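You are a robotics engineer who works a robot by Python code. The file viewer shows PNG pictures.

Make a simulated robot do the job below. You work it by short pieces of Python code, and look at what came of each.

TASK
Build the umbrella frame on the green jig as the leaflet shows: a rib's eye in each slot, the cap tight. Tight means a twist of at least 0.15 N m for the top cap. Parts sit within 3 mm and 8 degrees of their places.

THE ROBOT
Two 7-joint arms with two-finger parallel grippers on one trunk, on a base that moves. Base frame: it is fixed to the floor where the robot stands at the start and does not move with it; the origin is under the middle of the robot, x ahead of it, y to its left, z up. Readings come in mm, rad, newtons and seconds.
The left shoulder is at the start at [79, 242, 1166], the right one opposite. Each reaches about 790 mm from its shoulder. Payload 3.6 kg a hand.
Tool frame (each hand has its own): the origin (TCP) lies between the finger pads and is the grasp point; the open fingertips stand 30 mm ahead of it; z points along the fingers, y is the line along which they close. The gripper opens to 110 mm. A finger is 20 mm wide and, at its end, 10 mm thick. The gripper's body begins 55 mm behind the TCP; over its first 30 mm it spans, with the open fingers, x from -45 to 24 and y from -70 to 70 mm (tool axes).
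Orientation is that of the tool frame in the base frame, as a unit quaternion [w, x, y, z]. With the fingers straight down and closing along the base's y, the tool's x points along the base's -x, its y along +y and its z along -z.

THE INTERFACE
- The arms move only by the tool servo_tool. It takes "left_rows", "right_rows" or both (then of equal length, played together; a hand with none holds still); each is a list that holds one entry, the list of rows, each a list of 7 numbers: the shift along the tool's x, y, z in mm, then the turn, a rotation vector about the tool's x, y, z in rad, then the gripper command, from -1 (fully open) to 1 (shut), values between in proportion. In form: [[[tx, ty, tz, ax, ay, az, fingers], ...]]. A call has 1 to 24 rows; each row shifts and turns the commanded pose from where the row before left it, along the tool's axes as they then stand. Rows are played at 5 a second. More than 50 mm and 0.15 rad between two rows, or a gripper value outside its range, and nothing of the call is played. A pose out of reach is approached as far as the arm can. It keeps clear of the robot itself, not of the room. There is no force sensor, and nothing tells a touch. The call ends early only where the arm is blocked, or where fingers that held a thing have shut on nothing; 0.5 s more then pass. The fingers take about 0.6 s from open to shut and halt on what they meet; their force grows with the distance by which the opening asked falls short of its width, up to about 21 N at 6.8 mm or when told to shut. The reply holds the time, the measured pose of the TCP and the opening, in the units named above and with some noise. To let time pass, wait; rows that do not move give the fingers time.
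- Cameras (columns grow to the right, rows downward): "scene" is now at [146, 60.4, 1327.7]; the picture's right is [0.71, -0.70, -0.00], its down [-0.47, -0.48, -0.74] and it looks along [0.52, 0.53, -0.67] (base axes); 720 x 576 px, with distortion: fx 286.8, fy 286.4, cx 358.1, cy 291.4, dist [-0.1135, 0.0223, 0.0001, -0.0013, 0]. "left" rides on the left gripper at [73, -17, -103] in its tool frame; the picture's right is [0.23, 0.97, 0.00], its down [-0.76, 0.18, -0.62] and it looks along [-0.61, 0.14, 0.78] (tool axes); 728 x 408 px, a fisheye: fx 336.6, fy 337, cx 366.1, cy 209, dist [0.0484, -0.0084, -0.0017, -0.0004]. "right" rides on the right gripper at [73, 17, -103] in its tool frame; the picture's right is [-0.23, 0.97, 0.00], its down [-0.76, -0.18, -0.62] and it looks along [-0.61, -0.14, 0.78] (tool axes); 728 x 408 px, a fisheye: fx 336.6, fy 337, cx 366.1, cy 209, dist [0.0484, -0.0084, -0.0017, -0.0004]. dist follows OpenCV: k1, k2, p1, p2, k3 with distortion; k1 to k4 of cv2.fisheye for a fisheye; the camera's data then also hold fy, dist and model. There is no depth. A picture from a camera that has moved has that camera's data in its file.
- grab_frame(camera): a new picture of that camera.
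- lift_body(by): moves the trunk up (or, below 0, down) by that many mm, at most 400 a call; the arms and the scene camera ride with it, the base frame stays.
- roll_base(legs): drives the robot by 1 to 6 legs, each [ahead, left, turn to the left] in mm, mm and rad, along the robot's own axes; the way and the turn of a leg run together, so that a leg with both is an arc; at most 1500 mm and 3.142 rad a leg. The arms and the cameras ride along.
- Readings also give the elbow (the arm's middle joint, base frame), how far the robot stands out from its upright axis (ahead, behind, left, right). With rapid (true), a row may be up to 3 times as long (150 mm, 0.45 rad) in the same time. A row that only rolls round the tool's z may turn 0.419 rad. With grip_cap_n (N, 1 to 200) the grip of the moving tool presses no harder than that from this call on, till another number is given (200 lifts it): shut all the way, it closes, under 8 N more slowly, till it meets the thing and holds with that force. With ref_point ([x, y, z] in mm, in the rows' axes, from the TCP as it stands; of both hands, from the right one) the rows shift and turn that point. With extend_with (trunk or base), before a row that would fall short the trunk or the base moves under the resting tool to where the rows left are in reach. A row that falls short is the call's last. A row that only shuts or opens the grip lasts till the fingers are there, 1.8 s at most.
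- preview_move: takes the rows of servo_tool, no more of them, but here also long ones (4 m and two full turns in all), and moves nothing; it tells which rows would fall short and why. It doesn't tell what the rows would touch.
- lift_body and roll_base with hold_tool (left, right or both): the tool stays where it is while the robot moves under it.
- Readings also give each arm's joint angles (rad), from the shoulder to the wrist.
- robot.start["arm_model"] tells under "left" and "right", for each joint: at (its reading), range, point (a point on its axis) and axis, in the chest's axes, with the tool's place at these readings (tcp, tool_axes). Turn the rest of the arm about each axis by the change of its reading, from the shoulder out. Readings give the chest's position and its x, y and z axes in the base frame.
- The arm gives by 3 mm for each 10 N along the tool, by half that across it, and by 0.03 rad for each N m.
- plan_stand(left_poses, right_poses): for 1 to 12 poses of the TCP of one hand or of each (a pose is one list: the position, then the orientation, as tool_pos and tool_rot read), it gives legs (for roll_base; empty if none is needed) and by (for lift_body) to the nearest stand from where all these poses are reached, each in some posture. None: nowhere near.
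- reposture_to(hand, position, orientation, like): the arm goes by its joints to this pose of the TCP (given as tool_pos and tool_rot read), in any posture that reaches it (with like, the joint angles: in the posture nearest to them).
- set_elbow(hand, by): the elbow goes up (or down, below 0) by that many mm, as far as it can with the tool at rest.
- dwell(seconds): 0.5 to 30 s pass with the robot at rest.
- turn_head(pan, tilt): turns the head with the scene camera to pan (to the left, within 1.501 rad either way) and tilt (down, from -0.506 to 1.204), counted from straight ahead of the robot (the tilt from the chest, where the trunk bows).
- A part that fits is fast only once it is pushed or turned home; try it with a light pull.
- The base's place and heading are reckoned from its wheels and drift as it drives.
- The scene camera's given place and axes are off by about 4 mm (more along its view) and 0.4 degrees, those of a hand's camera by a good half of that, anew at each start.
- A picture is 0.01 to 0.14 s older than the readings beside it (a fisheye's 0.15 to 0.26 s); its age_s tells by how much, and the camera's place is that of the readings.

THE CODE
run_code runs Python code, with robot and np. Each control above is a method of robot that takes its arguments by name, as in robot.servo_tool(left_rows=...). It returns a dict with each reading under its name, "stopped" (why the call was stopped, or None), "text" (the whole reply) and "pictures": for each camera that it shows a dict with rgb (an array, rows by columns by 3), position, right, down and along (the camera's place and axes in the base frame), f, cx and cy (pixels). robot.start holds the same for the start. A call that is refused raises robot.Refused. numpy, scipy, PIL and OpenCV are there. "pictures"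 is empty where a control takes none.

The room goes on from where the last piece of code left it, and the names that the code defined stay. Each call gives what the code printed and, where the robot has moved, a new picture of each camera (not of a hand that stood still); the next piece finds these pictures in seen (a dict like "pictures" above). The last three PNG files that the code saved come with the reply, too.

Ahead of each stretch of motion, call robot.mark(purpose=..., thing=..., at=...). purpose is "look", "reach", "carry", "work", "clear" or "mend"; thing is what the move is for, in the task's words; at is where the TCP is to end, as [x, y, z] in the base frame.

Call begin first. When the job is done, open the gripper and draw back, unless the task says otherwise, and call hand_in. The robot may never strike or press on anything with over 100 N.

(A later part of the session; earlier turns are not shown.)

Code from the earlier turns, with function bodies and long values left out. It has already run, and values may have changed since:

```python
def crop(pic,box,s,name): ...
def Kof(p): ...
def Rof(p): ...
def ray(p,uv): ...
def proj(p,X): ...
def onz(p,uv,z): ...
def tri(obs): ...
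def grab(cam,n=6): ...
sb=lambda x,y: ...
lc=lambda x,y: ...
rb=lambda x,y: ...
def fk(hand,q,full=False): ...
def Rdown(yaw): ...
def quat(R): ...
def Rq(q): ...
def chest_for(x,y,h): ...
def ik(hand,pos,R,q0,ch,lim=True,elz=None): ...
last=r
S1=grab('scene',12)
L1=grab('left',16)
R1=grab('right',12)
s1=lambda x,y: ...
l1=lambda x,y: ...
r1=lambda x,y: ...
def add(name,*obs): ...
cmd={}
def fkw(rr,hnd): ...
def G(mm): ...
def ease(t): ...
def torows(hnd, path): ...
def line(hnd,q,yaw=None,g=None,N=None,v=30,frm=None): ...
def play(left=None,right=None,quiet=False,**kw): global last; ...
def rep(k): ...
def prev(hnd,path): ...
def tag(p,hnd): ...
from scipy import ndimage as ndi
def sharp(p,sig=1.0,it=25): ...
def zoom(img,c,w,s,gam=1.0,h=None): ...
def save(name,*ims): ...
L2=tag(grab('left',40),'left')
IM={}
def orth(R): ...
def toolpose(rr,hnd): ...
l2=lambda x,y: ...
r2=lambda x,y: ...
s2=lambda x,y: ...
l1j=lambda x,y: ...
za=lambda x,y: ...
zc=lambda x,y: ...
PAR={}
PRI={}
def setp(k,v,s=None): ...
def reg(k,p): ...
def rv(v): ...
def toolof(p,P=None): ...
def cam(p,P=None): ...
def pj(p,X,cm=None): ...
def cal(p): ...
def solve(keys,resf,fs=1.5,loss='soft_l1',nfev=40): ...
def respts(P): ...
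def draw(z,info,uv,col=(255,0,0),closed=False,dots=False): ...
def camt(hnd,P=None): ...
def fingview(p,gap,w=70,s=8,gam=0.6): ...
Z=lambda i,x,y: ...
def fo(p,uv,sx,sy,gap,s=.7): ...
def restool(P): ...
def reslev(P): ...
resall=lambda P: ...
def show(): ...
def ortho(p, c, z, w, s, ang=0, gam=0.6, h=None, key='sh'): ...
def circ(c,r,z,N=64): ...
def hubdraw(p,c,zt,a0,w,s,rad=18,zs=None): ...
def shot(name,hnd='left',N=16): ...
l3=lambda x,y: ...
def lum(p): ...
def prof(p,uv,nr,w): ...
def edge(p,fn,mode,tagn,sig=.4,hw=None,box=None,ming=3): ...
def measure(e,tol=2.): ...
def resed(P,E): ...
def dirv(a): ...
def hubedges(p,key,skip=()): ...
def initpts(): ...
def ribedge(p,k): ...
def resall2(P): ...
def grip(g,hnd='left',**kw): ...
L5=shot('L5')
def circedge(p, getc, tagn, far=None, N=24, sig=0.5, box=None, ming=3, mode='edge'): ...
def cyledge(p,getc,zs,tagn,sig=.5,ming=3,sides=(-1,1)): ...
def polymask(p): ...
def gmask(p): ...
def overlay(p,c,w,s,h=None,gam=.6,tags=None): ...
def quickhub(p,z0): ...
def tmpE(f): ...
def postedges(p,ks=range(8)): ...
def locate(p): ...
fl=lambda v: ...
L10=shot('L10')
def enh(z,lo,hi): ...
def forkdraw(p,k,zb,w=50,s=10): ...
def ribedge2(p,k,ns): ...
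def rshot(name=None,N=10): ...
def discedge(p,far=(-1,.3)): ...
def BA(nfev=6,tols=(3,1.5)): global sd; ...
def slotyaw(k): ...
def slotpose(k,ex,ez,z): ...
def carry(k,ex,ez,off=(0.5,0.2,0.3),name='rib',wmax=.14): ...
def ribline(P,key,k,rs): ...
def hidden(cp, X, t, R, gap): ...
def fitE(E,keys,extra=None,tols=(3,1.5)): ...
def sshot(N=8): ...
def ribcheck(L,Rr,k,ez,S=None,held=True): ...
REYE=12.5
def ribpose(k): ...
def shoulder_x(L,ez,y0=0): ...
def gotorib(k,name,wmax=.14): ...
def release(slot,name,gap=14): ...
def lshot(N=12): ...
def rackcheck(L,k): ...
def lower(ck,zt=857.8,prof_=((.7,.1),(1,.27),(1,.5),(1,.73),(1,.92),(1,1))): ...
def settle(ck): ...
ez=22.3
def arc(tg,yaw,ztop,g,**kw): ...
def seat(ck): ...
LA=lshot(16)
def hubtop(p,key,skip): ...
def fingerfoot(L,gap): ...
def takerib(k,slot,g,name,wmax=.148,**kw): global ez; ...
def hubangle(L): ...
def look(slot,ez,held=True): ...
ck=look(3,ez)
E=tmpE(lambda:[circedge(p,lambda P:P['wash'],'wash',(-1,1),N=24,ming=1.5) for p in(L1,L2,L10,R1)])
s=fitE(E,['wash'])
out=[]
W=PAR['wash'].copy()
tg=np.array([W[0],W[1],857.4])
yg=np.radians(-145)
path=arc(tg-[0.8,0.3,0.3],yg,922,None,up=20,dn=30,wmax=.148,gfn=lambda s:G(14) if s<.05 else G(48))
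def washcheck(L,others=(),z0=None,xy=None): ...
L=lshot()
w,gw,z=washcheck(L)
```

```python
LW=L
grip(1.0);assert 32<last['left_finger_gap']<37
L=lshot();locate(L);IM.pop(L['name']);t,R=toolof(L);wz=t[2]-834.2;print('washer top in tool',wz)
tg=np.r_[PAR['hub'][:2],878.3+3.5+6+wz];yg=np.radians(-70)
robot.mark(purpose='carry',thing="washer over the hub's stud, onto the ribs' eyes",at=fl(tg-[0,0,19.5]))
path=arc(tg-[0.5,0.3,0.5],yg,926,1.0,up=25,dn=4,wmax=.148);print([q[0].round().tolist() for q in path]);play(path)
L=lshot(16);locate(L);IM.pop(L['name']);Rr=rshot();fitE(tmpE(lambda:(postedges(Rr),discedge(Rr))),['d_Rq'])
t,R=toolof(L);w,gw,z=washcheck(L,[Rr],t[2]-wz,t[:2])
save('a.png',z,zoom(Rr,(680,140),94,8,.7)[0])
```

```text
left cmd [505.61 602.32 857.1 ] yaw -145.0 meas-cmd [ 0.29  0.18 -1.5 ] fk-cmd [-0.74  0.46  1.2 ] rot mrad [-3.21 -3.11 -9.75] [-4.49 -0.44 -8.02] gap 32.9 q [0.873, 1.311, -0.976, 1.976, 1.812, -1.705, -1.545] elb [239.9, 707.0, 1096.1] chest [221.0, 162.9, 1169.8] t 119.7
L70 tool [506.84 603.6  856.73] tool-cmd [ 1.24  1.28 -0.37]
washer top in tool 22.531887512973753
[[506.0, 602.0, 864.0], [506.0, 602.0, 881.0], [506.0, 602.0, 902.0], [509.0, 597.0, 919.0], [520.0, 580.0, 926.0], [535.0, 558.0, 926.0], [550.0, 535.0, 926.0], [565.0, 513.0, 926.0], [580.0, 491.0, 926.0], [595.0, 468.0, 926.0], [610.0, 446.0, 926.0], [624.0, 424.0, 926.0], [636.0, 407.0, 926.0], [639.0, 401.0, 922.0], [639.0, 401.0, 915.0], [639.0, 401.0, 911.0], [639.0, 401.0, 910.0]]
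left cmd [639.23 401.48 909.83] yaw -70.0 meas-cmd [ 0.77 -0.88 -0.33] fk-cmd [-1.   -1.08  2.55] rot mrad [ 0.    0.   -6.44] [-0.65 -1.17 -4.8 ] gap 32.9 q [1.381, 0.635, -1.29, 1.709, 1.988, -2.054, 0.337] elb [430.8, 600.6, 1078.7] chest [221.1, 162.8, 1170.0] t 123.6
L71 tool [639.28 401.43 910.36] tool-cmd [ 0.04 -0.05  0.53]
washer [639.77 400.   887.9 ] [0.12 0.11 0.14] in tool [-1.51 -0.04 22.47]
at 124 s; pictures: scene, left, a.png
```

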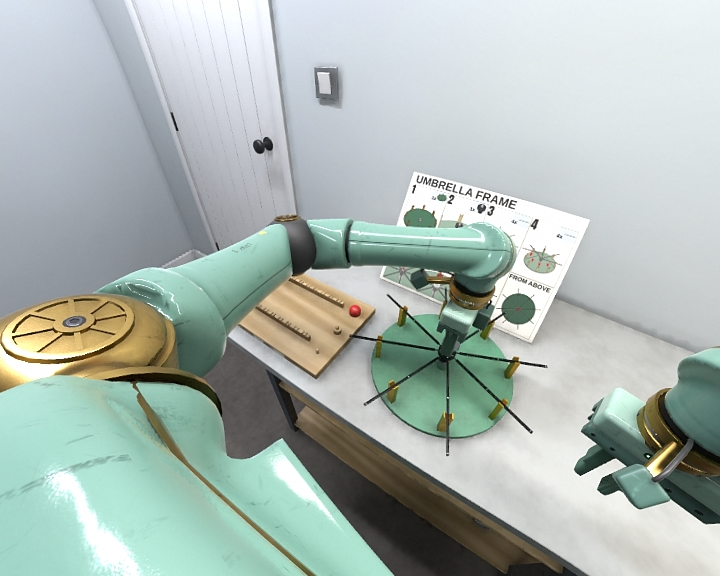

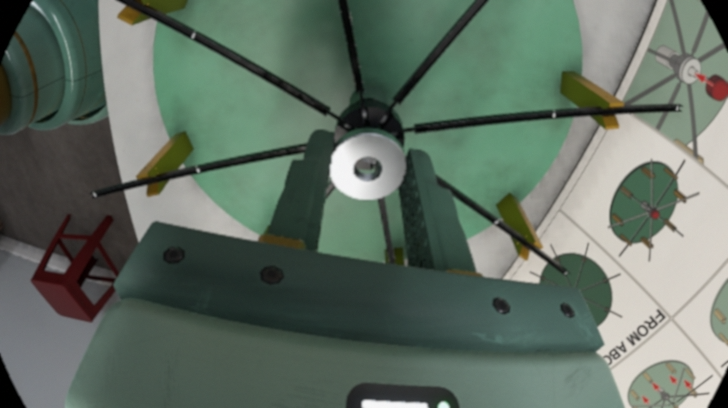

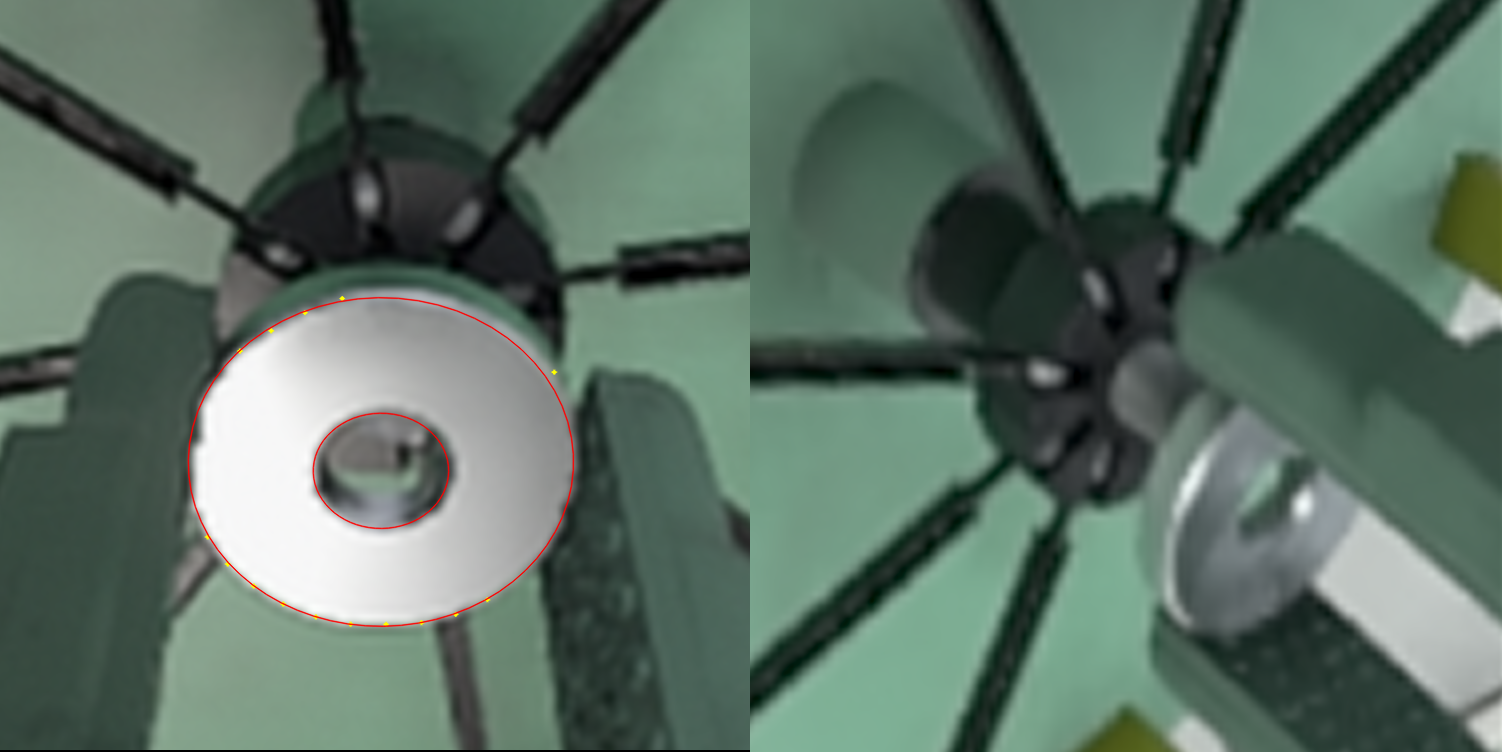

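```python
wh=onz(cal(L),Z((291,75,5),385,470),887.9);print(wh)
def ov(L,Rr,w):
    out=[]
    for p,c,ww,s in((L,(366,150),125,6),(Rr,(680,140),94,8)):
        z,i=zoom(p.get('sh',p['rgb']),c,ww,s,.6);h=PAR['hub']
        draw(z,i,pj(p,circ(h,17.65,862.3,40)),(255,255,0),dots=True);draw(z,i,pj(p,circ(h,5.2,862.3,16)),(255,255,0),dots=True);draw(z,i,pj(p,circ(h,4.5,878.3,16)),(0,255,255),dots=True)
        draw(z,i,pj(p,circ(w,17.1,w[2],40)),dots=True);draw(z,i,pj(p,circ(w,6.2,w[2],16)),dots=True);draw(z,i,pj(p,circ(w,17.5,w[2]-5.5,40)),(255,0,255),dots=True);out.append(z)
    save('a.png',*out)
ov(L,Rr,(wh+w)/2)
```

```text
[639.94 400.38 887.9 ]
at 124 s; pictures: a.png
```

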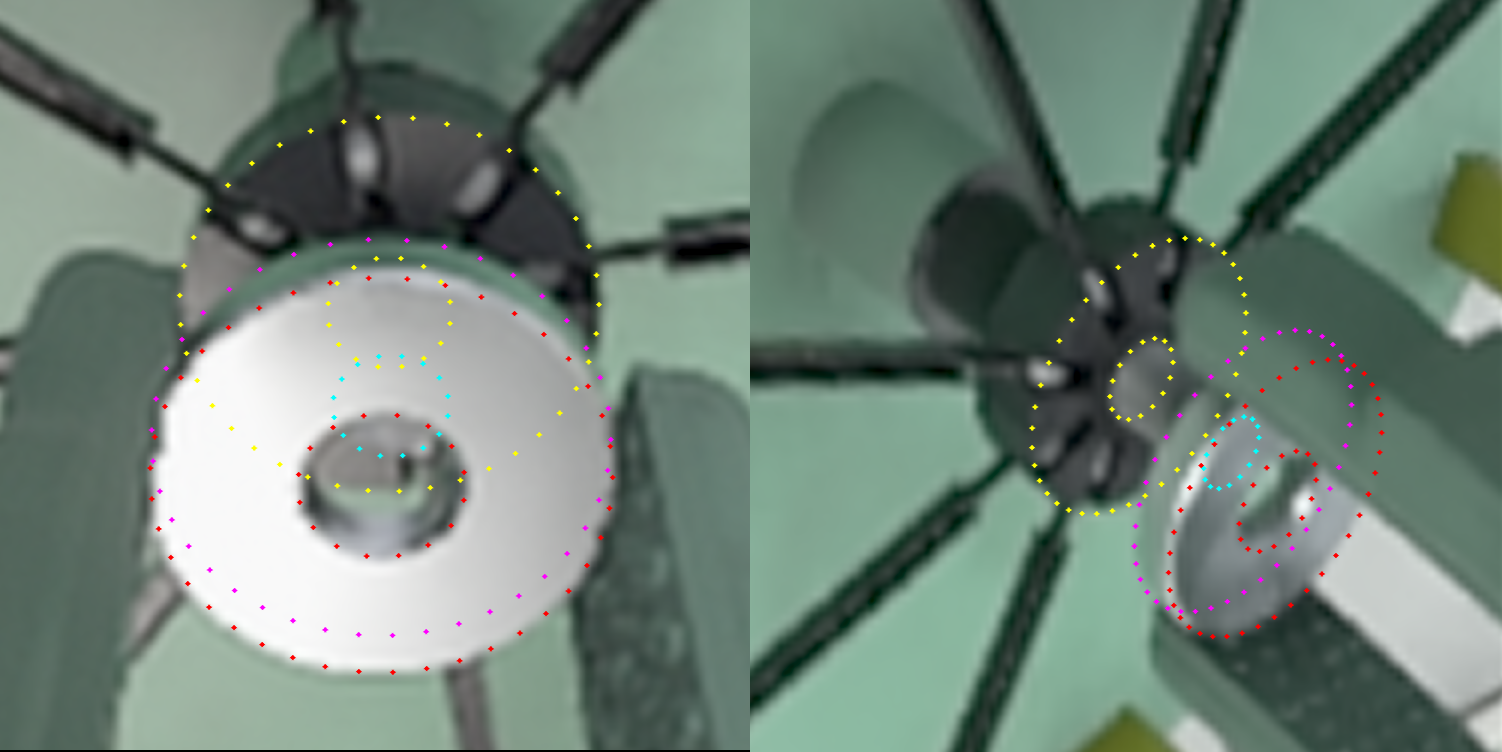

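```python
wt=toolof(L)[1].T@((wh+w)/2-toolof(L)[0]);print(wt)
def state(v):
    L=lshot();locate(L);IM.pop(L['name']);Rr=rshot();fitE(tmpE(lambda:(postedges(Rr),discedge(Rr))),['d_Rq']);t,R=toolof(L);x=t+R@v;print('held point',x,'off',x[:2]-PAR['hub'][:2]);return L,Rr,x
c=cmd['left'];d=np.r_[PAR['hub'][:2]-((wh+w)/2)[:2],0]
play([(c['p']+d*s-[0,0,z_],c['yaw'],1.0) for s,z_ in((.6,1),(1,2.3))])
L,Rr,x=state(wt);d=np.r_[PAR['hub'][:2]-x[:2],0]*.7;assert np.linalg.norm(d)<1
c=cmd['left'];play([(c['p']+d-[0,0,z_],c['yaw'],1.0) for z_ in(.7,2.5,4.5,6.5)])
L,Rr,x=state(wt);ov(L,Rr,x)
```

```text
[-1.36  0.11 22.47]
left cmd [639.11 403.07 907.53] yaw -70.0 meas-cmd [-0.91 -0.57 -0.13] fk-cmd [-0.73 -0.94  2.25] rot mrad [ 0.    0.   -6.44] [ 1.19 -1.91 -6.97] gap 32.9 q [1.374, 0.637, -1.288, 1.707, 1.979, -2.051, 0.328] elb [430.8, 603.5, 1078.5] chest [221.1, 162.8, 1170.0] t 124.3
L72 tool [639.12 402.55 908.61] tool-cmd [ 0.01 -0.52  1.08]
held point [639.72 401.31 886.14] off [-0.02 -0.47]
left cmd [639.13 403.4  901.03] yaw -70.0 meas-cmd [-0.33 -1.9   0.27] fk-cmd [-1.56 -1.24  2.59] rot mrad [ 0.    0.   -6.44] [ 0.02 -0.66 -4.5 ] gap 32.9 q [1.36, 0.637, -1.288, 1.705, 1.962, -2.039, 0.321] elb [429.1, 601.7, 1076.5] chest [221.1, 162.8, 1170.0] t 125.4
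L73 tool [638.31 402.84 902.87] tool-cmd [-0.81 -0.55  1.84]
held point [638.89 401.6  880.4 ] off [-0.85 -0.18]
at 125 s; pictures: scene, left, a.png
```

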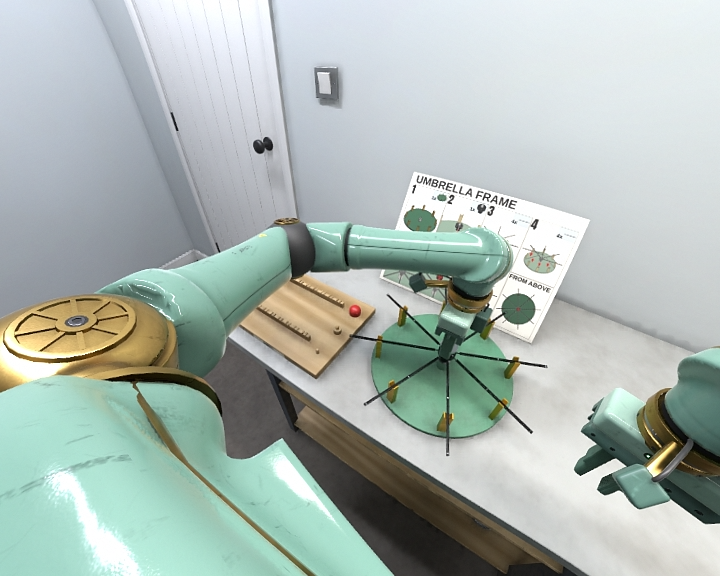

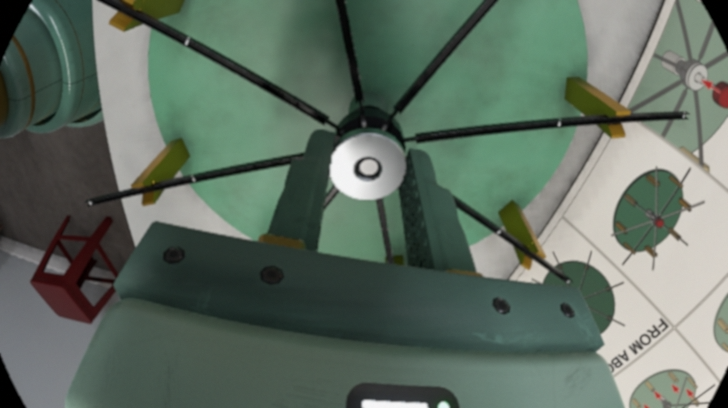

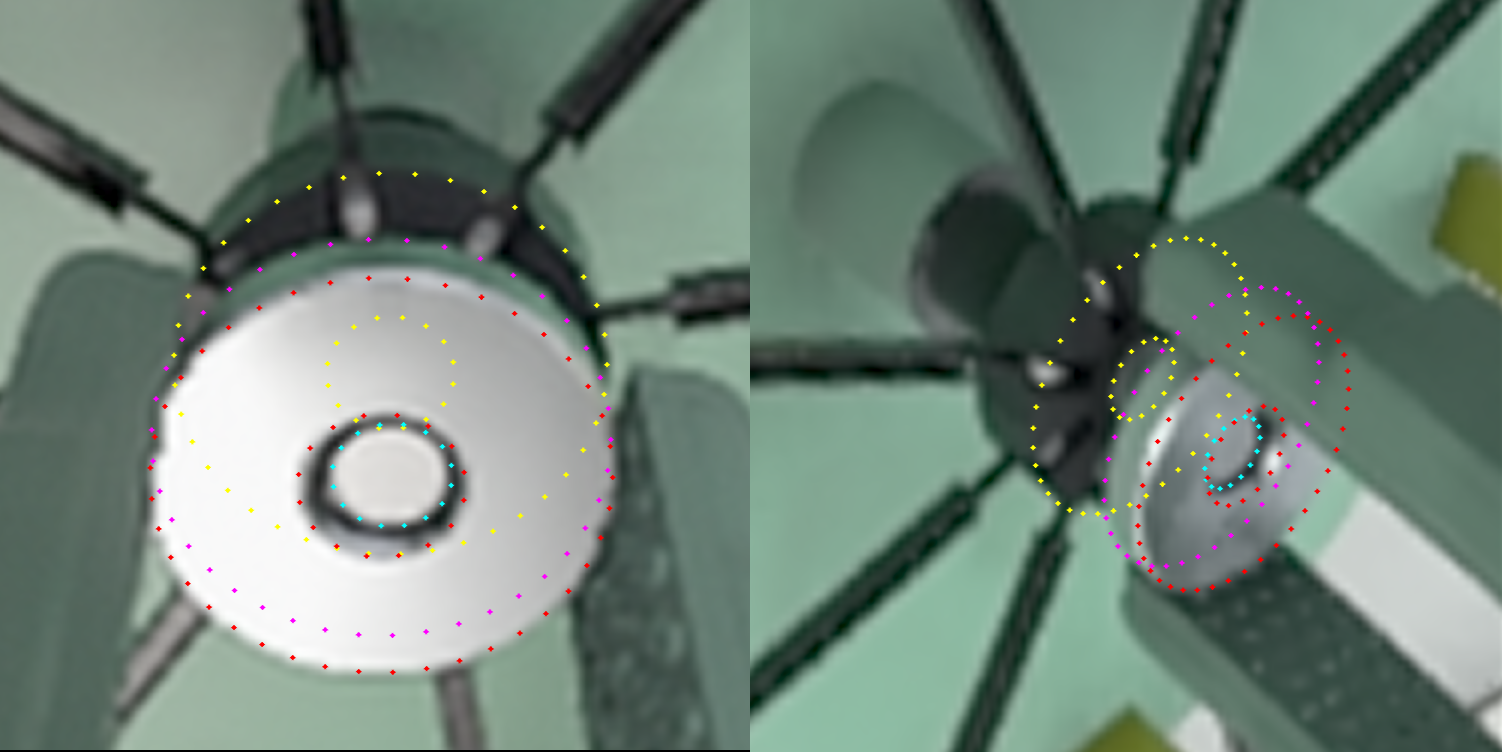

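```python
c=cmd['left'];d=np.array([.4,.1,0]);play([(c['p']+d-[0,0,z_],c['yaw'],1.0) for z_ in(1.5,4.5,7.5,10,11.6)])
L,Rr,x=state(wt);ov(L,Rr,x)
```

```text
left cmd [639.53 403.5  889.43] yaw -70.0 meas-cmd [-2.23 -1.1   3.97] fk-cmd [-1.8  -1.19  4.89] rot mrad [ 1.64 -1.15 -6.44] [-0.98 -0.18 -3.97] gap 32.9 q [1.34, 0.634, -1.286, 1.695, 1.937, -2.023, 0.304] elb [426.8, 603.6, 1067.7] chest [220.8, 162.5, 1169.0] t 126.7
L74 tool [638.32 403.38 894.13] tool-cmd [-1.2  -0.12  4.7 ]
held point [638.95 402.14 871.67] off [-0.78  0.36]
at 127 s; pictures: scene, left, a.png
```

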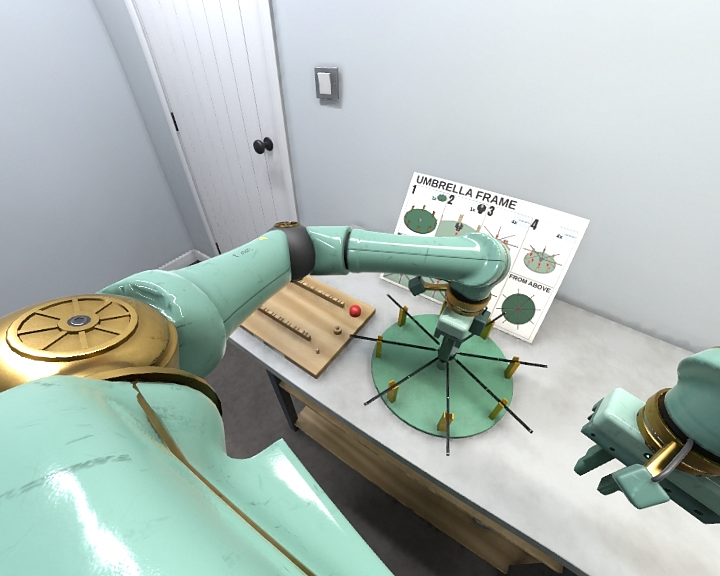

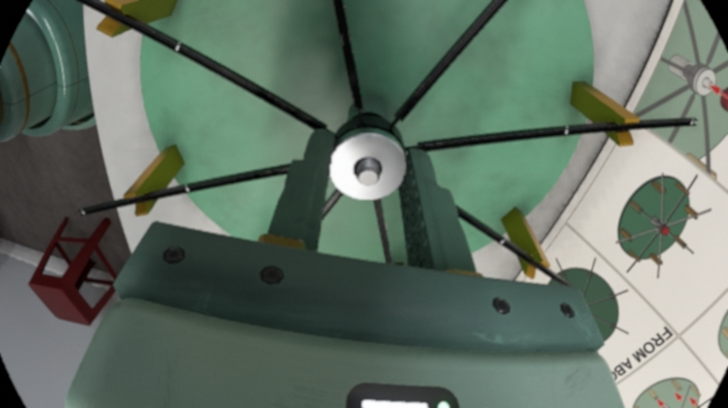

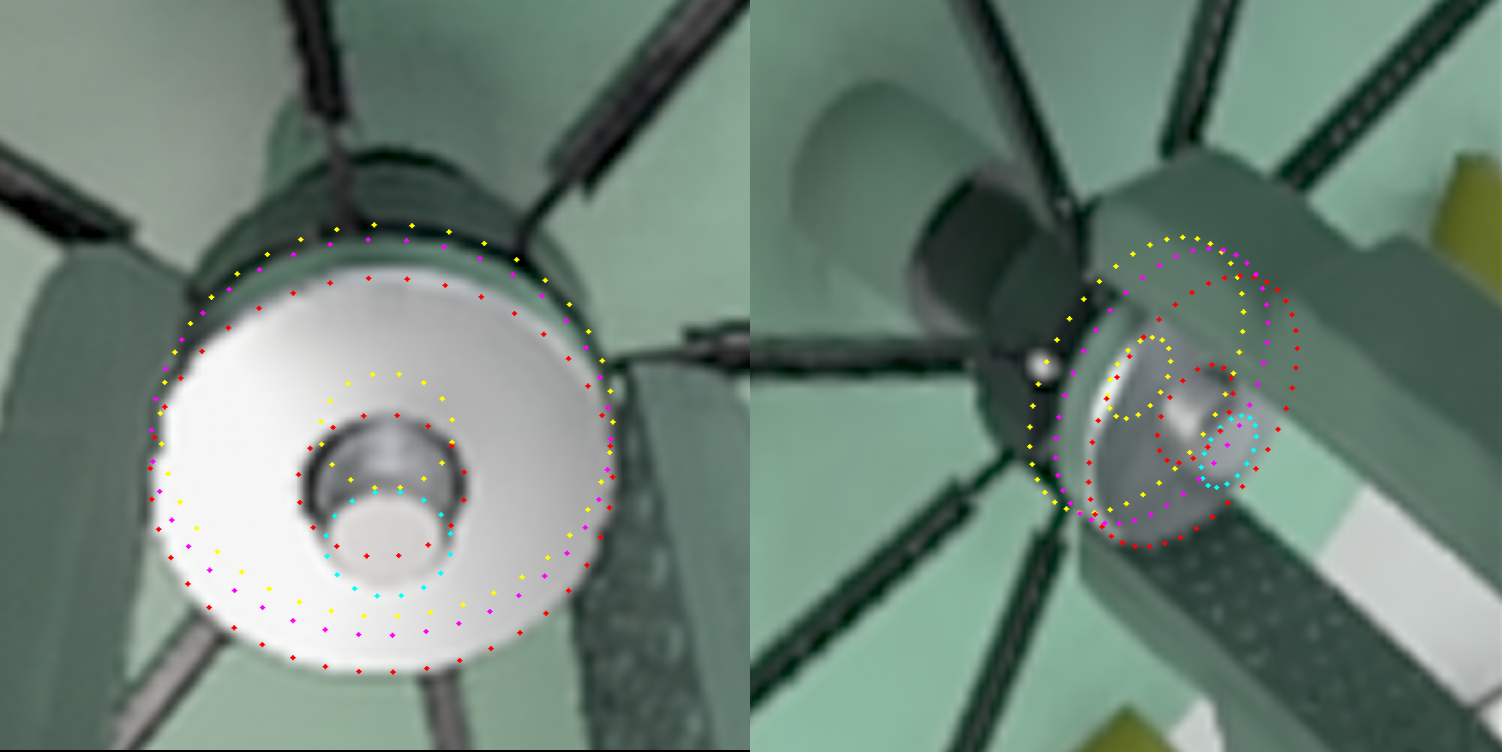

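```python
c=cmd['left'];d=np.array([.8,-.4,0]);play([(c['p']+d+[0,0,1],c['yaw'],1.0)]*2)
L,Rr,x=state(wt);ov(L,Rr,x)
```

```text
left cmd [640.33 403.1  890.43] yaw -70.0 meas-cmd [-3.03 -0.8   2.97] fk-cmd [-2.01 -0.58  4.45] rot mrad [ 0.    0.   -6.44] [ 0.73 -1.99 -6.01] gap 32.9 q [1.342, 0.634, -1.286, 1.696, 1.937, -2.025, 0.304] elb [428.9, 602.0, 1070.3] chest [221.1, 162.6, 1168.8] t 127.2
L75 tool [638.32 403.26 894.07] tool-cmd [-2.01  0.16  3.64]
held point [638.91 402.02 871.6 ] off [-0.83  0.24]
at 127 s; pictures: scene, a.png
```

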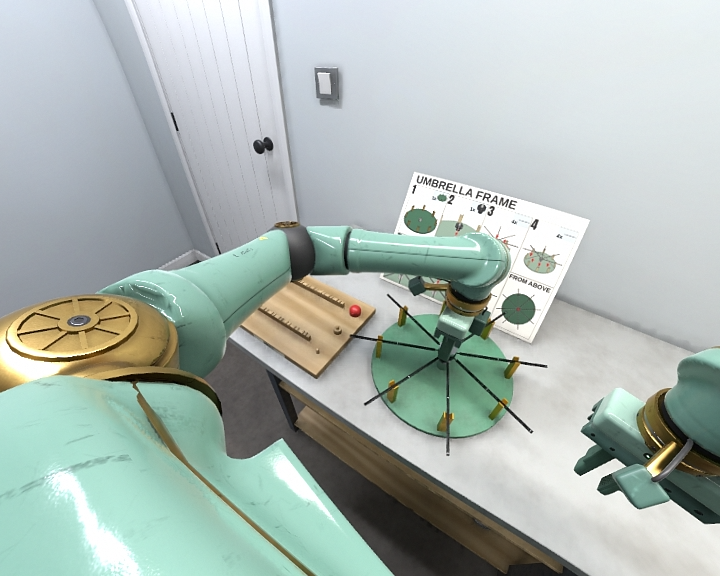

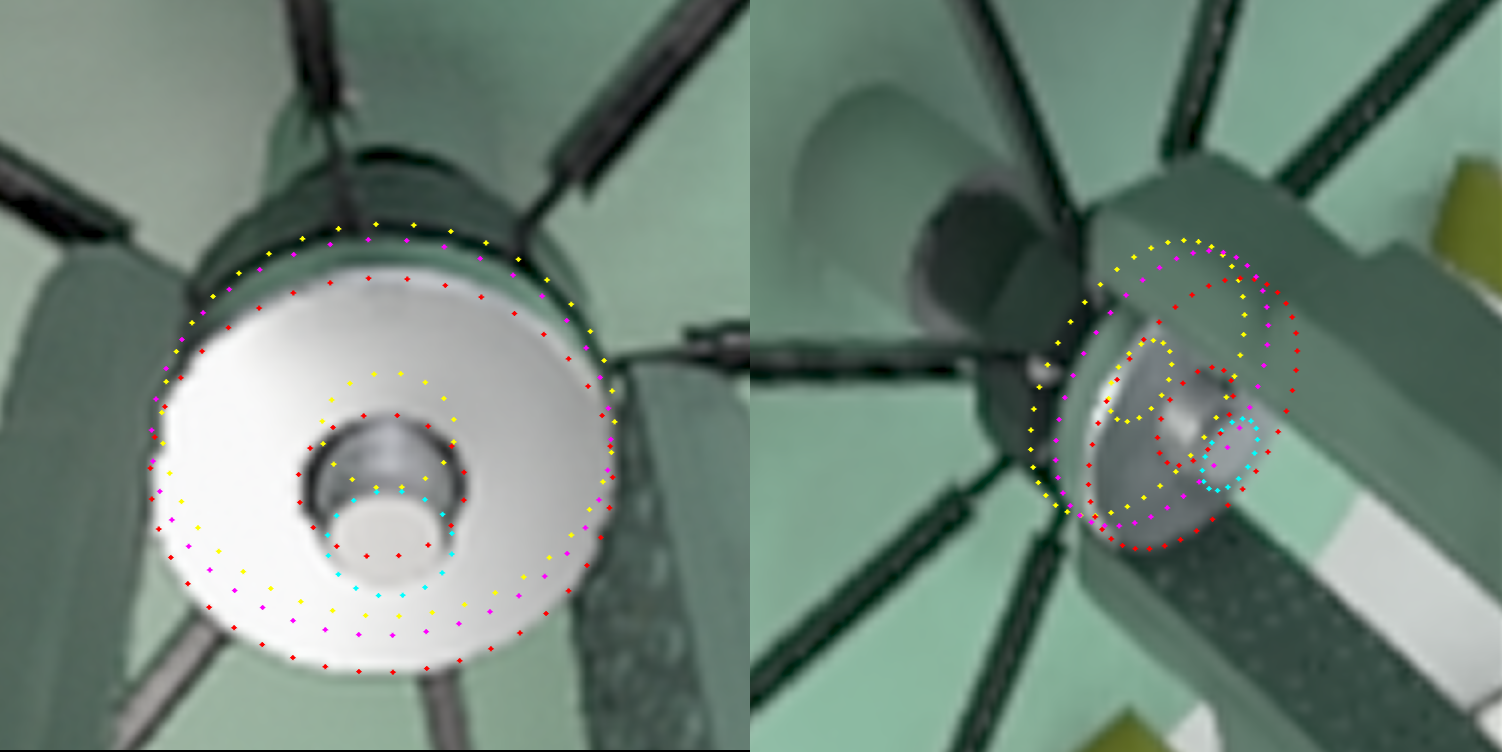

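```python
S=sshot(30);out=[]
for p,w_ in((S,26),(S1,26),(LA,64)):
    z,i=zoom(p.get('sh',p['rgb']),pj(p,W[:3]-[0,0,8])[0],w_,480/w_,.8)
    draw(z,i,pj(p,[[W[0],W[1],zz] for zz in(816,822,825,828,831,834)]),dots=True);out.append(z)
save('a.png',*out)
save('b.png',zoom(L5['sh'],(660,235),130,7,1)[0])
L=lshot(30);locate(L);IM.pop(L['name']);Rr=rshot(N=30)
save('c.png',enh(zoom(L['sh'],(368,140),100,7,.5)[0],20,190),enh(zoom(Rr,(675,137),70,10,.5)[0],20,190))
```

```text
L76 tool [638.29 403.3  894.06] tool-cmd [-2.04  0.2   3.62]
at 127 s; pictures: a.png, b.png, c.png
```

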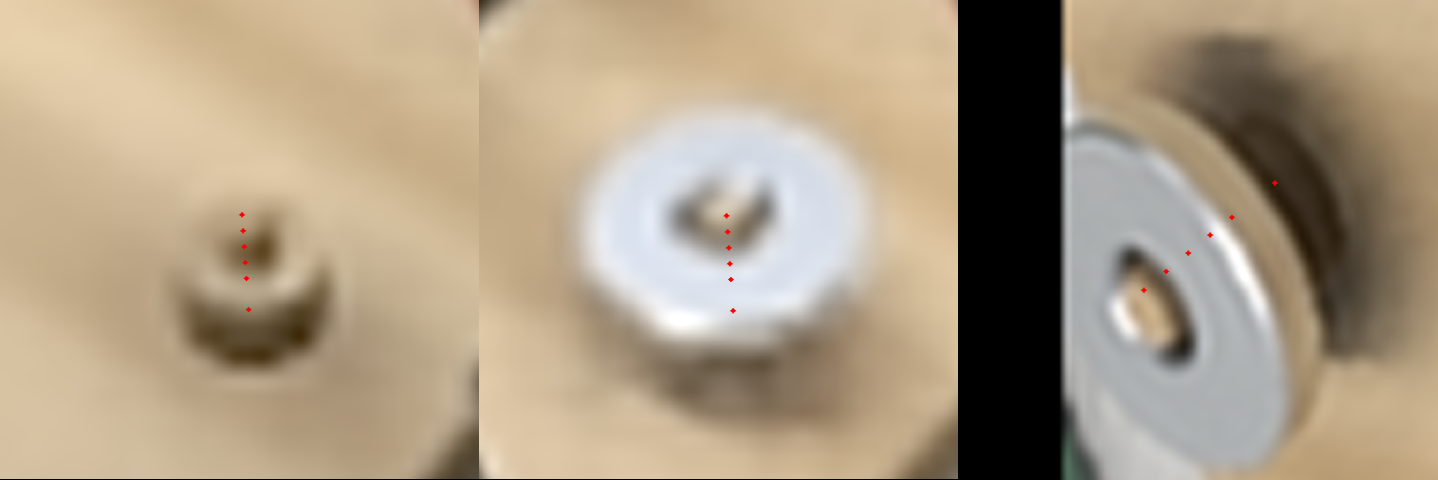

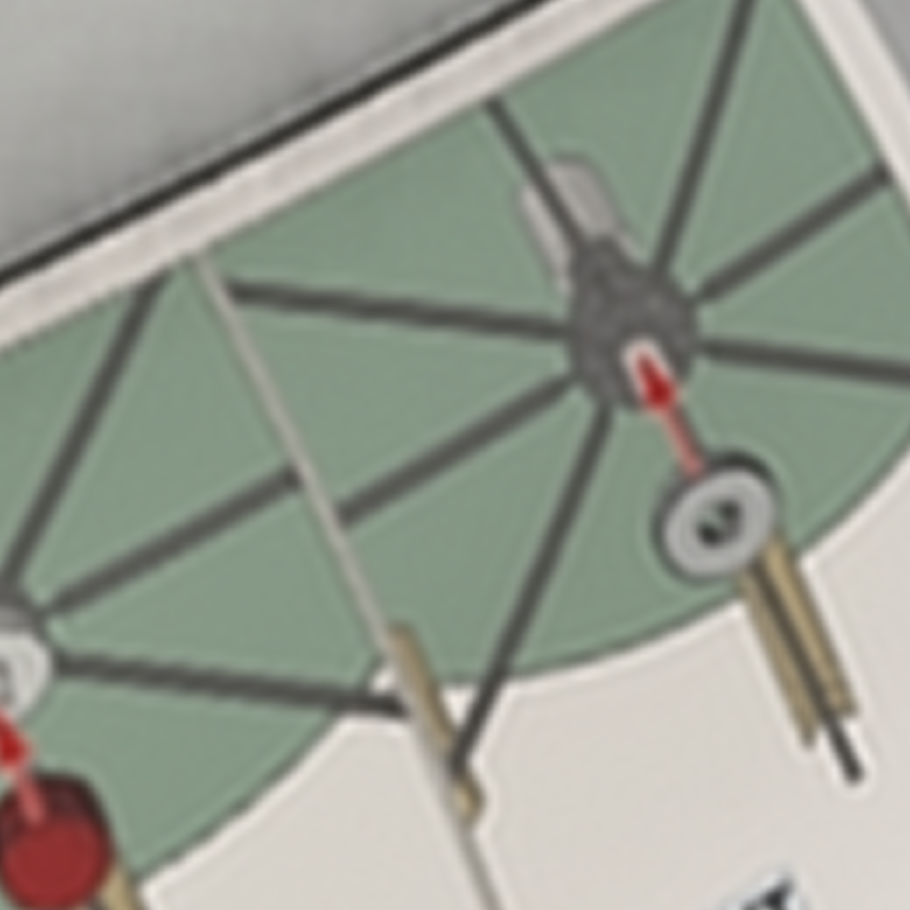

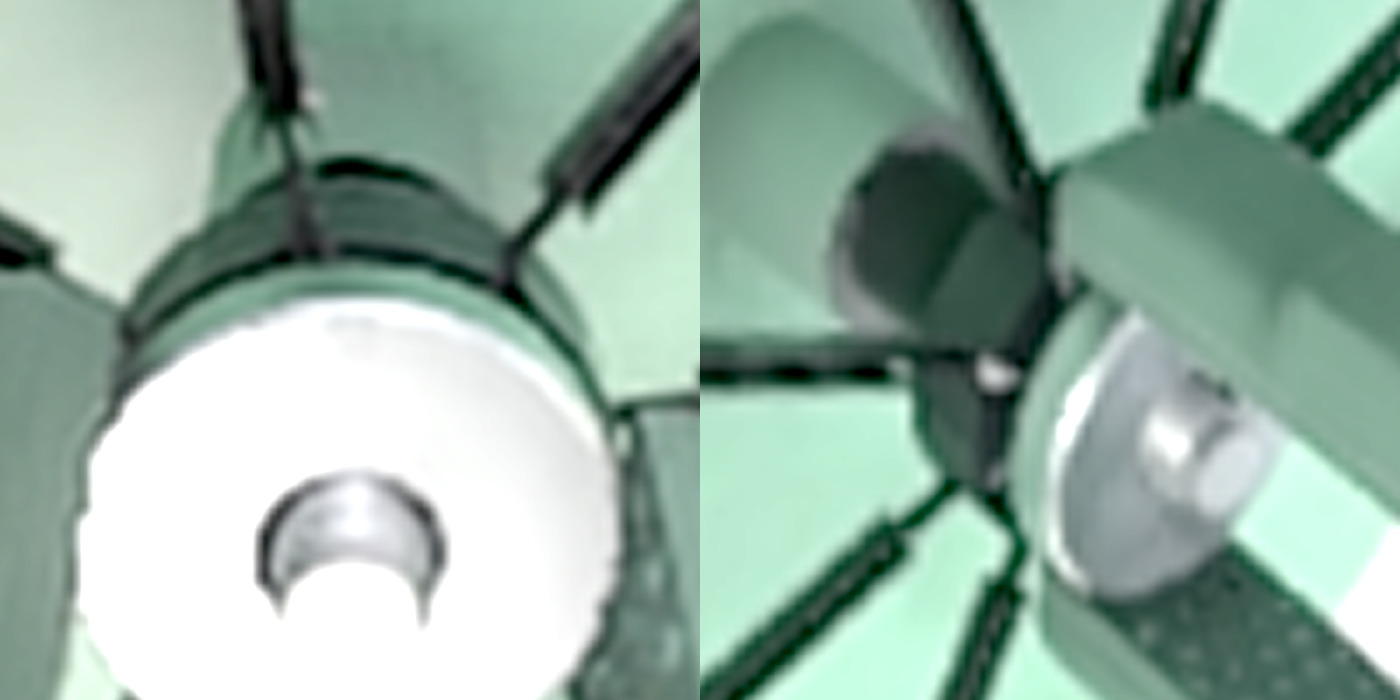

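```python
c=cmd['left'];p1=c['p']+[-1.2,.3,2.6]
robot.mark(purpose='clear',thing='washer on the hub',at=fl(p1))
play([(p1,c['yaw'],1.0),(p1,c['yaw'],G(44))])
L,Rr,x=state(wt);w,gw,z=washcheck(L,[Rr],870,PAR['hub'][:2]);ov(L,Rr,w)
```

```text
left cmd [639.13 403.4  893.03] yaw -70.0 meas-cmd [-2.73  0.3  -0.13] fk-cmd [-1.41 -0.06  0.47] rot mrad [ 1.15  1.64 -6.44] [ 1.39  1.17 -6.01] gap 44.0 q [1.342, 0.637, -1.288, 1.698, 1.939, -2.025, 0.304] elb [430.2, 601.8, 1070.7] chest [221.6, 162.6, 1168.2] t 127.9
L77 tool [637.9  403.72 892.82] tool-cmd [-1.23  0.32 -0.21]
held point [638.44 402.49 870.36] off [-1.3   0.71]
washer [638.84 401.76 867.69] [0.08 0.1  0.13] in tool [-2.19  0.24 25.13]
at 128 s; pictures: scene, left, a.png
```

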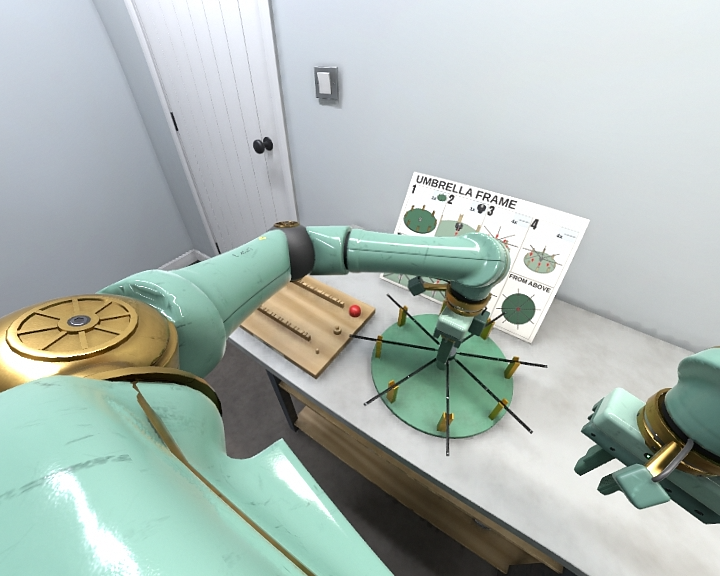

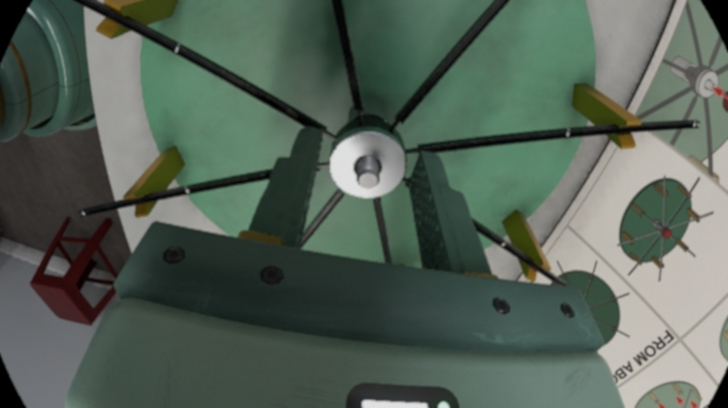

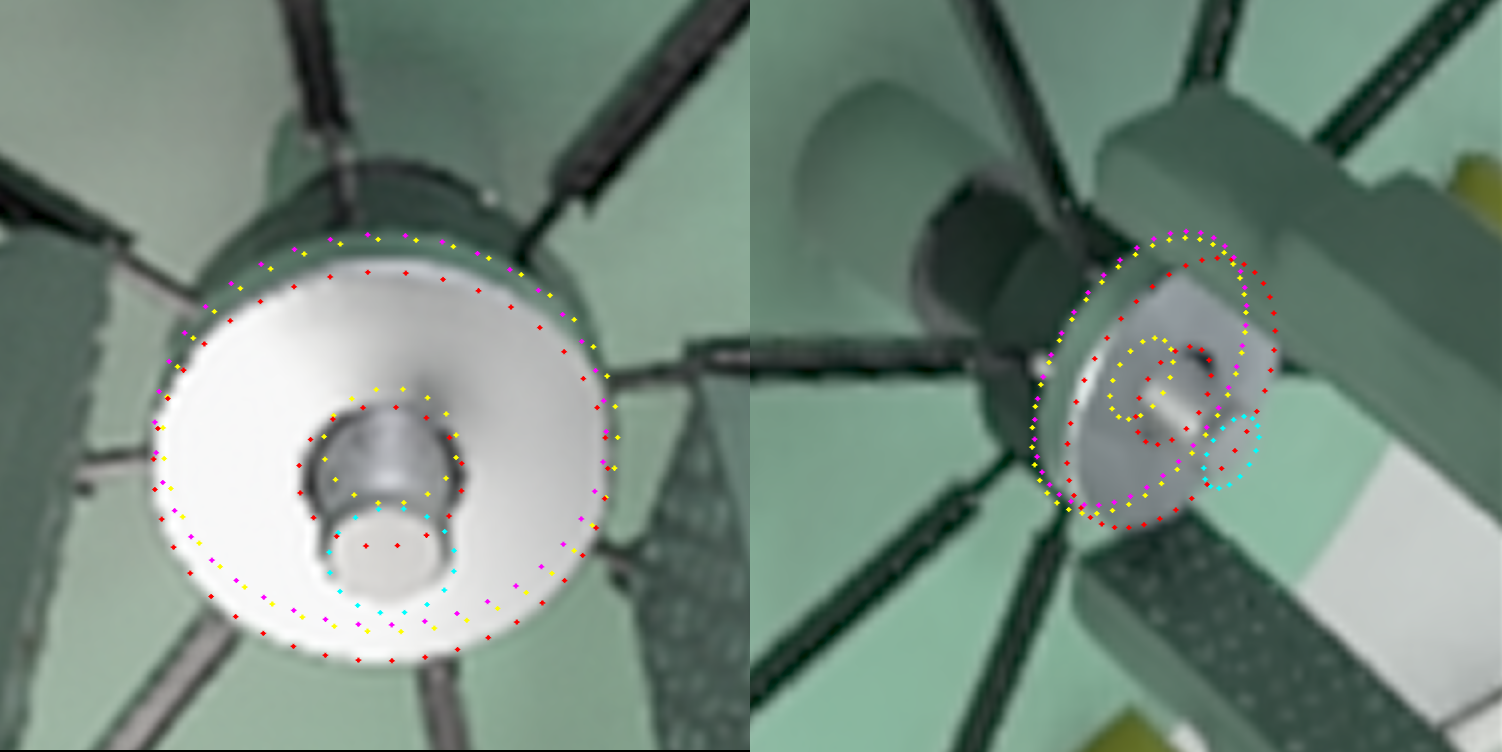

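```python
def redview(p):
    q=dict(p);a=np.asarray(p['rgb'],float);q['lum']=ndi.spline_filter(200*(a[...,0]-a[...,1])/(a[...,0]+a[...,1]+10));return q
def greenview(p):
    q=dict(p);q['lum']=ndi.spline_filter(np.asarray(p['rgb'],float)[...,1]);return q
setp('cap',[*PAR['Xcapc'][:2],816,13.3])
def mk():
    for p in(L1,L2,R1,LA,LW):
        q=greenview(p);circedge(q,lambda P:P['cap'],'cap',(.1,1),N=24);cyledge(q,lambda P:P['cap'],[2,4,6,8,10,12],'cap')
E=tmpE(mk);s=fitE(E,['cap'],tols=(4,2));print(PAR['cap'],s['cap'],np.sqrt(np.mean(resed(PAR,E)**2)))
Cp=PAR['cap'].copy();tg=np.array([Cp[0],Cp[1],849.0]);yg=np.radians(-25)
robot.mark(purpose='reach',thing='red top cap',at=fl(tg))
path=arc(tg-[0,.5,.3],yg,922,G(44),up=18,dn=40,wmax=.148);print([q[0].round().tolist() for q in path],prev('left',path));play(path)
L=lshot(16);locate(L);IM.pop(L['name'])
def capcheck(L,others,c0,sz=3,top=False):
    setp('cq',c0,[3,3,sz])
    def mk():
        for p in(L,*others):
            q=redview(p);gc=lambda P:[*P['cq'],CR];circedge(q,gc,'cq',(.3,1),N=36);cyledge(q,gc,[2,4,6,8,10,12],'cq')
    E=tmpE(mk);s=fitE(E,['cq'],tols=(5,3,1.5));w=PAR.pop('cq');PRI.pop('cq');t,R=toolof(L);print('cap',w,s['cq'],'in tool',R.T@(w-t))
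    out=[]
    for j,(p,c,ww,sc) in enumerate([(L,(366,150),125,6)]+[(o,(680,140),94,8) for o in others]):
        z,i=zoom(p.get('sh',p['rgb']),c,ww,sc,.7)
        for e in E[2*j:2*j+2]:
            if e['ok'].any(): draw(z,i,e['m'][e['ok']],(255,255,0),dots=True)
        draw(z,i,pj(p,circ(w,CR,w[2],36)),(0,0,255),dots=True);draw(z,i,pj(p,circ(w,CR,w[2]+14,36)),(0,255,255),dots=True);out.append(z)
    save('a.png',*out);return w,R.T@(w-t)
CR=Cp[3];w,gc=capcheck(L,[],Cp[:3],.3)
```

```text
[573.11 627.4  816.8   13.85] [0.13 0.08 0.18 0.08] 0.9533629942646789
[[639.0, 403.0, 901.0], [639.0, 403.0, 914.0], [636.0, 413.0, 922.0], [628.0, 441.0, 922.0], [617.0, 478.0, 922.0], [606.0, 515.0, 922.0], [595.0, 552.0, 922.0], [584.0, 590.0, 918.0], [576.0, 618.0, 908.0], [573.0, 627.0, 894.0], [573.0, 627.0, 878.0], [573.0, 627.0, 864.0], [573.0, 627.0, 854.0], [573.0, 627.0, 850.0], [573.0, 627.0, 849.0]] every row is in reach
left cmd [573.11 626.9  848.7 ] yaw -25.0 meas-cmd [ 0.59 -0.6  -0.2 ] fk-cmd [ 0.25 -0.15  0.02] rot mrad [-2.82 -3.47 -9.47] [-2.25 -3.19 -8.22] gap 44.0 q [1.178, 1.154, -1.243, 1.66, 1.845, -1.679, 0.405] elb [294.1, 696.8, 1093.0] chest [221.5, 162.7, 1168.3] t 131.1
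L78 tool [572.91 627.01 848.83] tool-cmd [-0.19  0.11  0.13]
cap [572.46 625.4  816.75] [0.15 0.08 0.29] in tool [-0.17 -1.6  32.08]
at 131 s; pictures: scene, left, a.png
```

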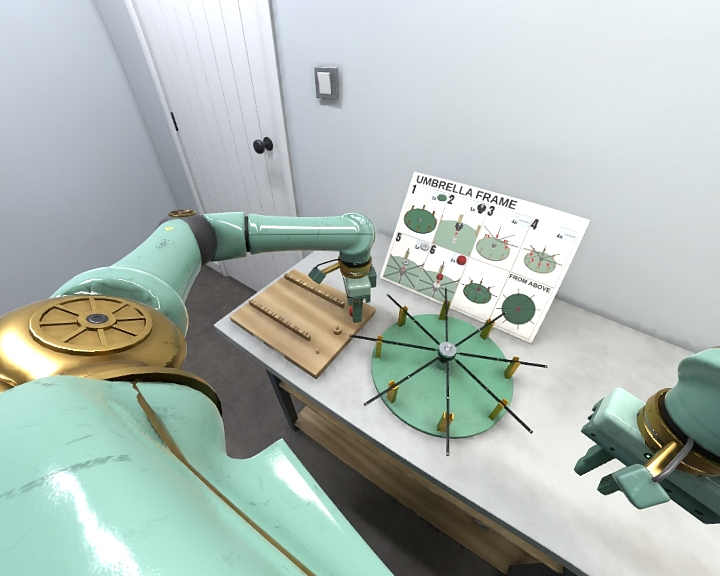

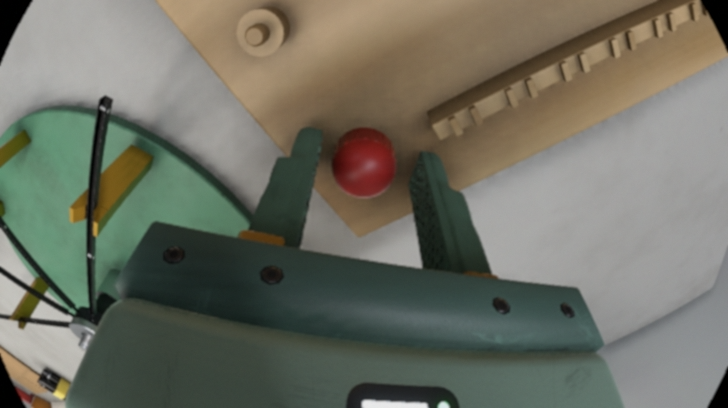

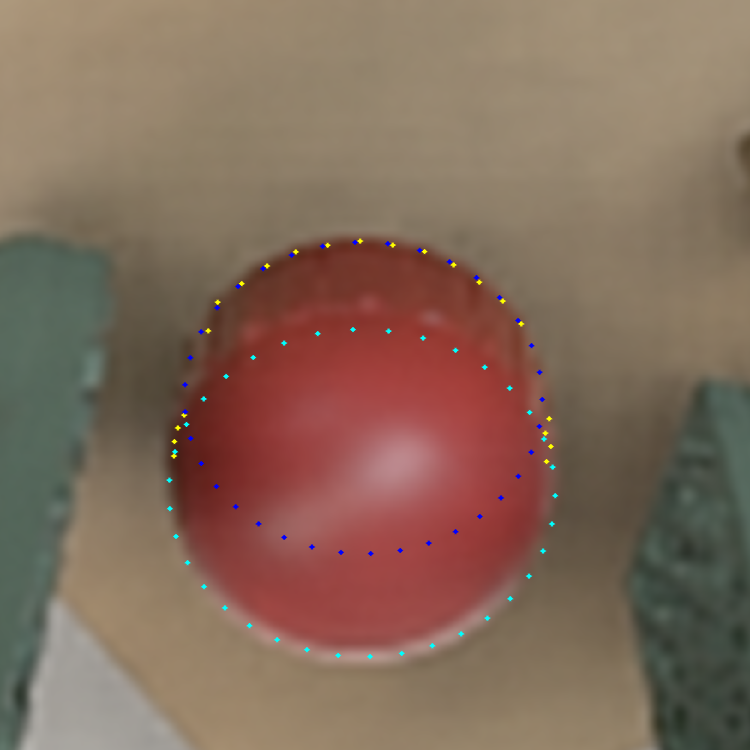

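```python
Rw=rshot('Rw',20);fitE(tmpE(lambda:(postedges(Rw),discedge(Rw))),['d_Rw']);IM.pop('Rw');save('b.png',zoom(Rw,(668,135),120,8,.6)[0])
c=cmd['left'];p1=c['p']+Rdown(c['yaw'])[:,1]*(-1.3)
play([(p1,c['yaw'],G(36)),(p1,c['yaw'],1.0)]);assert 24<last['left_finger_gap']<29
L=lshot(12);locate(L);IM.pop(L['name']);w,gc=capcheck(L,[],[572.5,625.4,816.5],.3);LC0=L
yg=np.radians(75);tg=np.r_[639.4,401.8,878.3+4+gc[2]]-Rdown(yg)@[gc[0],0,0]
robot.mark(purpose='carry',thing="red top cap onto the hub's stud",at=fl(tg-[0,0,8]))
path=arc(tg-[0,.2,.5],yg,930,1.0,up=45,dn=4,wmax=.148);pv=prev('left',path);print([q[0].round().tolist() for q in path],pv);assert pv.startswith('every');play(path)
L,Rr,x=state(gc);w,gc2=capcheck(L,[Rr],x,.7)
```

```text
left cmd [572.56 625.72 848.7 ] yaw -25.0 meas-cmd [ 0.64  1.18 -0.6 ] fk-cmd [ 0.37 -0.1  -0.36] rot mrad [-1.95  0.43 -7.08] [-2.89 -0.21 -8.3 ] gap 26.9 q [1.178, 1.152, -1.244, 1.66, 1.847, -1.682, 0.408] elb [299.7, 691.1, 1093.2] chest [221.3, 162.5, 1168.3] t 132.1
L79 tool [572.74 626.44 848.14] tool-cmd [ 0.19  0.72 -0.56]
cap [573.2  626.59 816.51] [0.17 0.14 0.3 ] in tool [-0.35  0.39 31.63]
[[573.0, 626.0, 855.0], [573.0, 626.0, 870.0], [573.0, 626.0, 889.0], [573.0, 626.0, 909.0], [574.0, 621.0, 924.0], [578.0, 607.0, 930.0], [584.0, 588.0, 930.0], [589.0, 570.0, 930.0], [595.0, 551.0, 930.0], [600.0, 532.0, 930.0], [606.0, 513.0, 930.0], [611.0, 495.0, 930.0], [617.0, 476.0, 930.0], [623.0, 457.0, 930.0], [628.0, 439.0, 930.0], [634.0, 420.0, 930.0], [638.0, 406.0, 926.0], [639.0, 401.0, 918.0], [639.0, 401.0, 914.0], [639.0, 401.0, 913.0]] every row is in reach
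left cmd [639.31 401.26 913.43] yaw 75.0 meas-cmd [-0.91  0.24  2.37] fk-cmd [-0.88 -0.37  1.38] rot mrad [-3.54 -5.24 -9.19] [-2.   -4.85 -9.11] gap 26.9 q [1.597, 0.663, -1.573, 1.716, 2.012, -1.806, 2.775] elb [438.5, 609.4, 1128.4] chest [221.5, 162.7, 1168.3] t 136.4
L80 tool [639.34 399.54 916.  ] tool-cmd [ 0.03 -1.72  2.57]
held point [639.28 399.89 884.37] off [-0.45 -1.89]
cap [640.73 398.75 884.11] [0.17 0.2  0.28] in tool [ 0.36 -1.31 31.9 ]
at 136 s; pictures: scene, left, b.png, a.png
```

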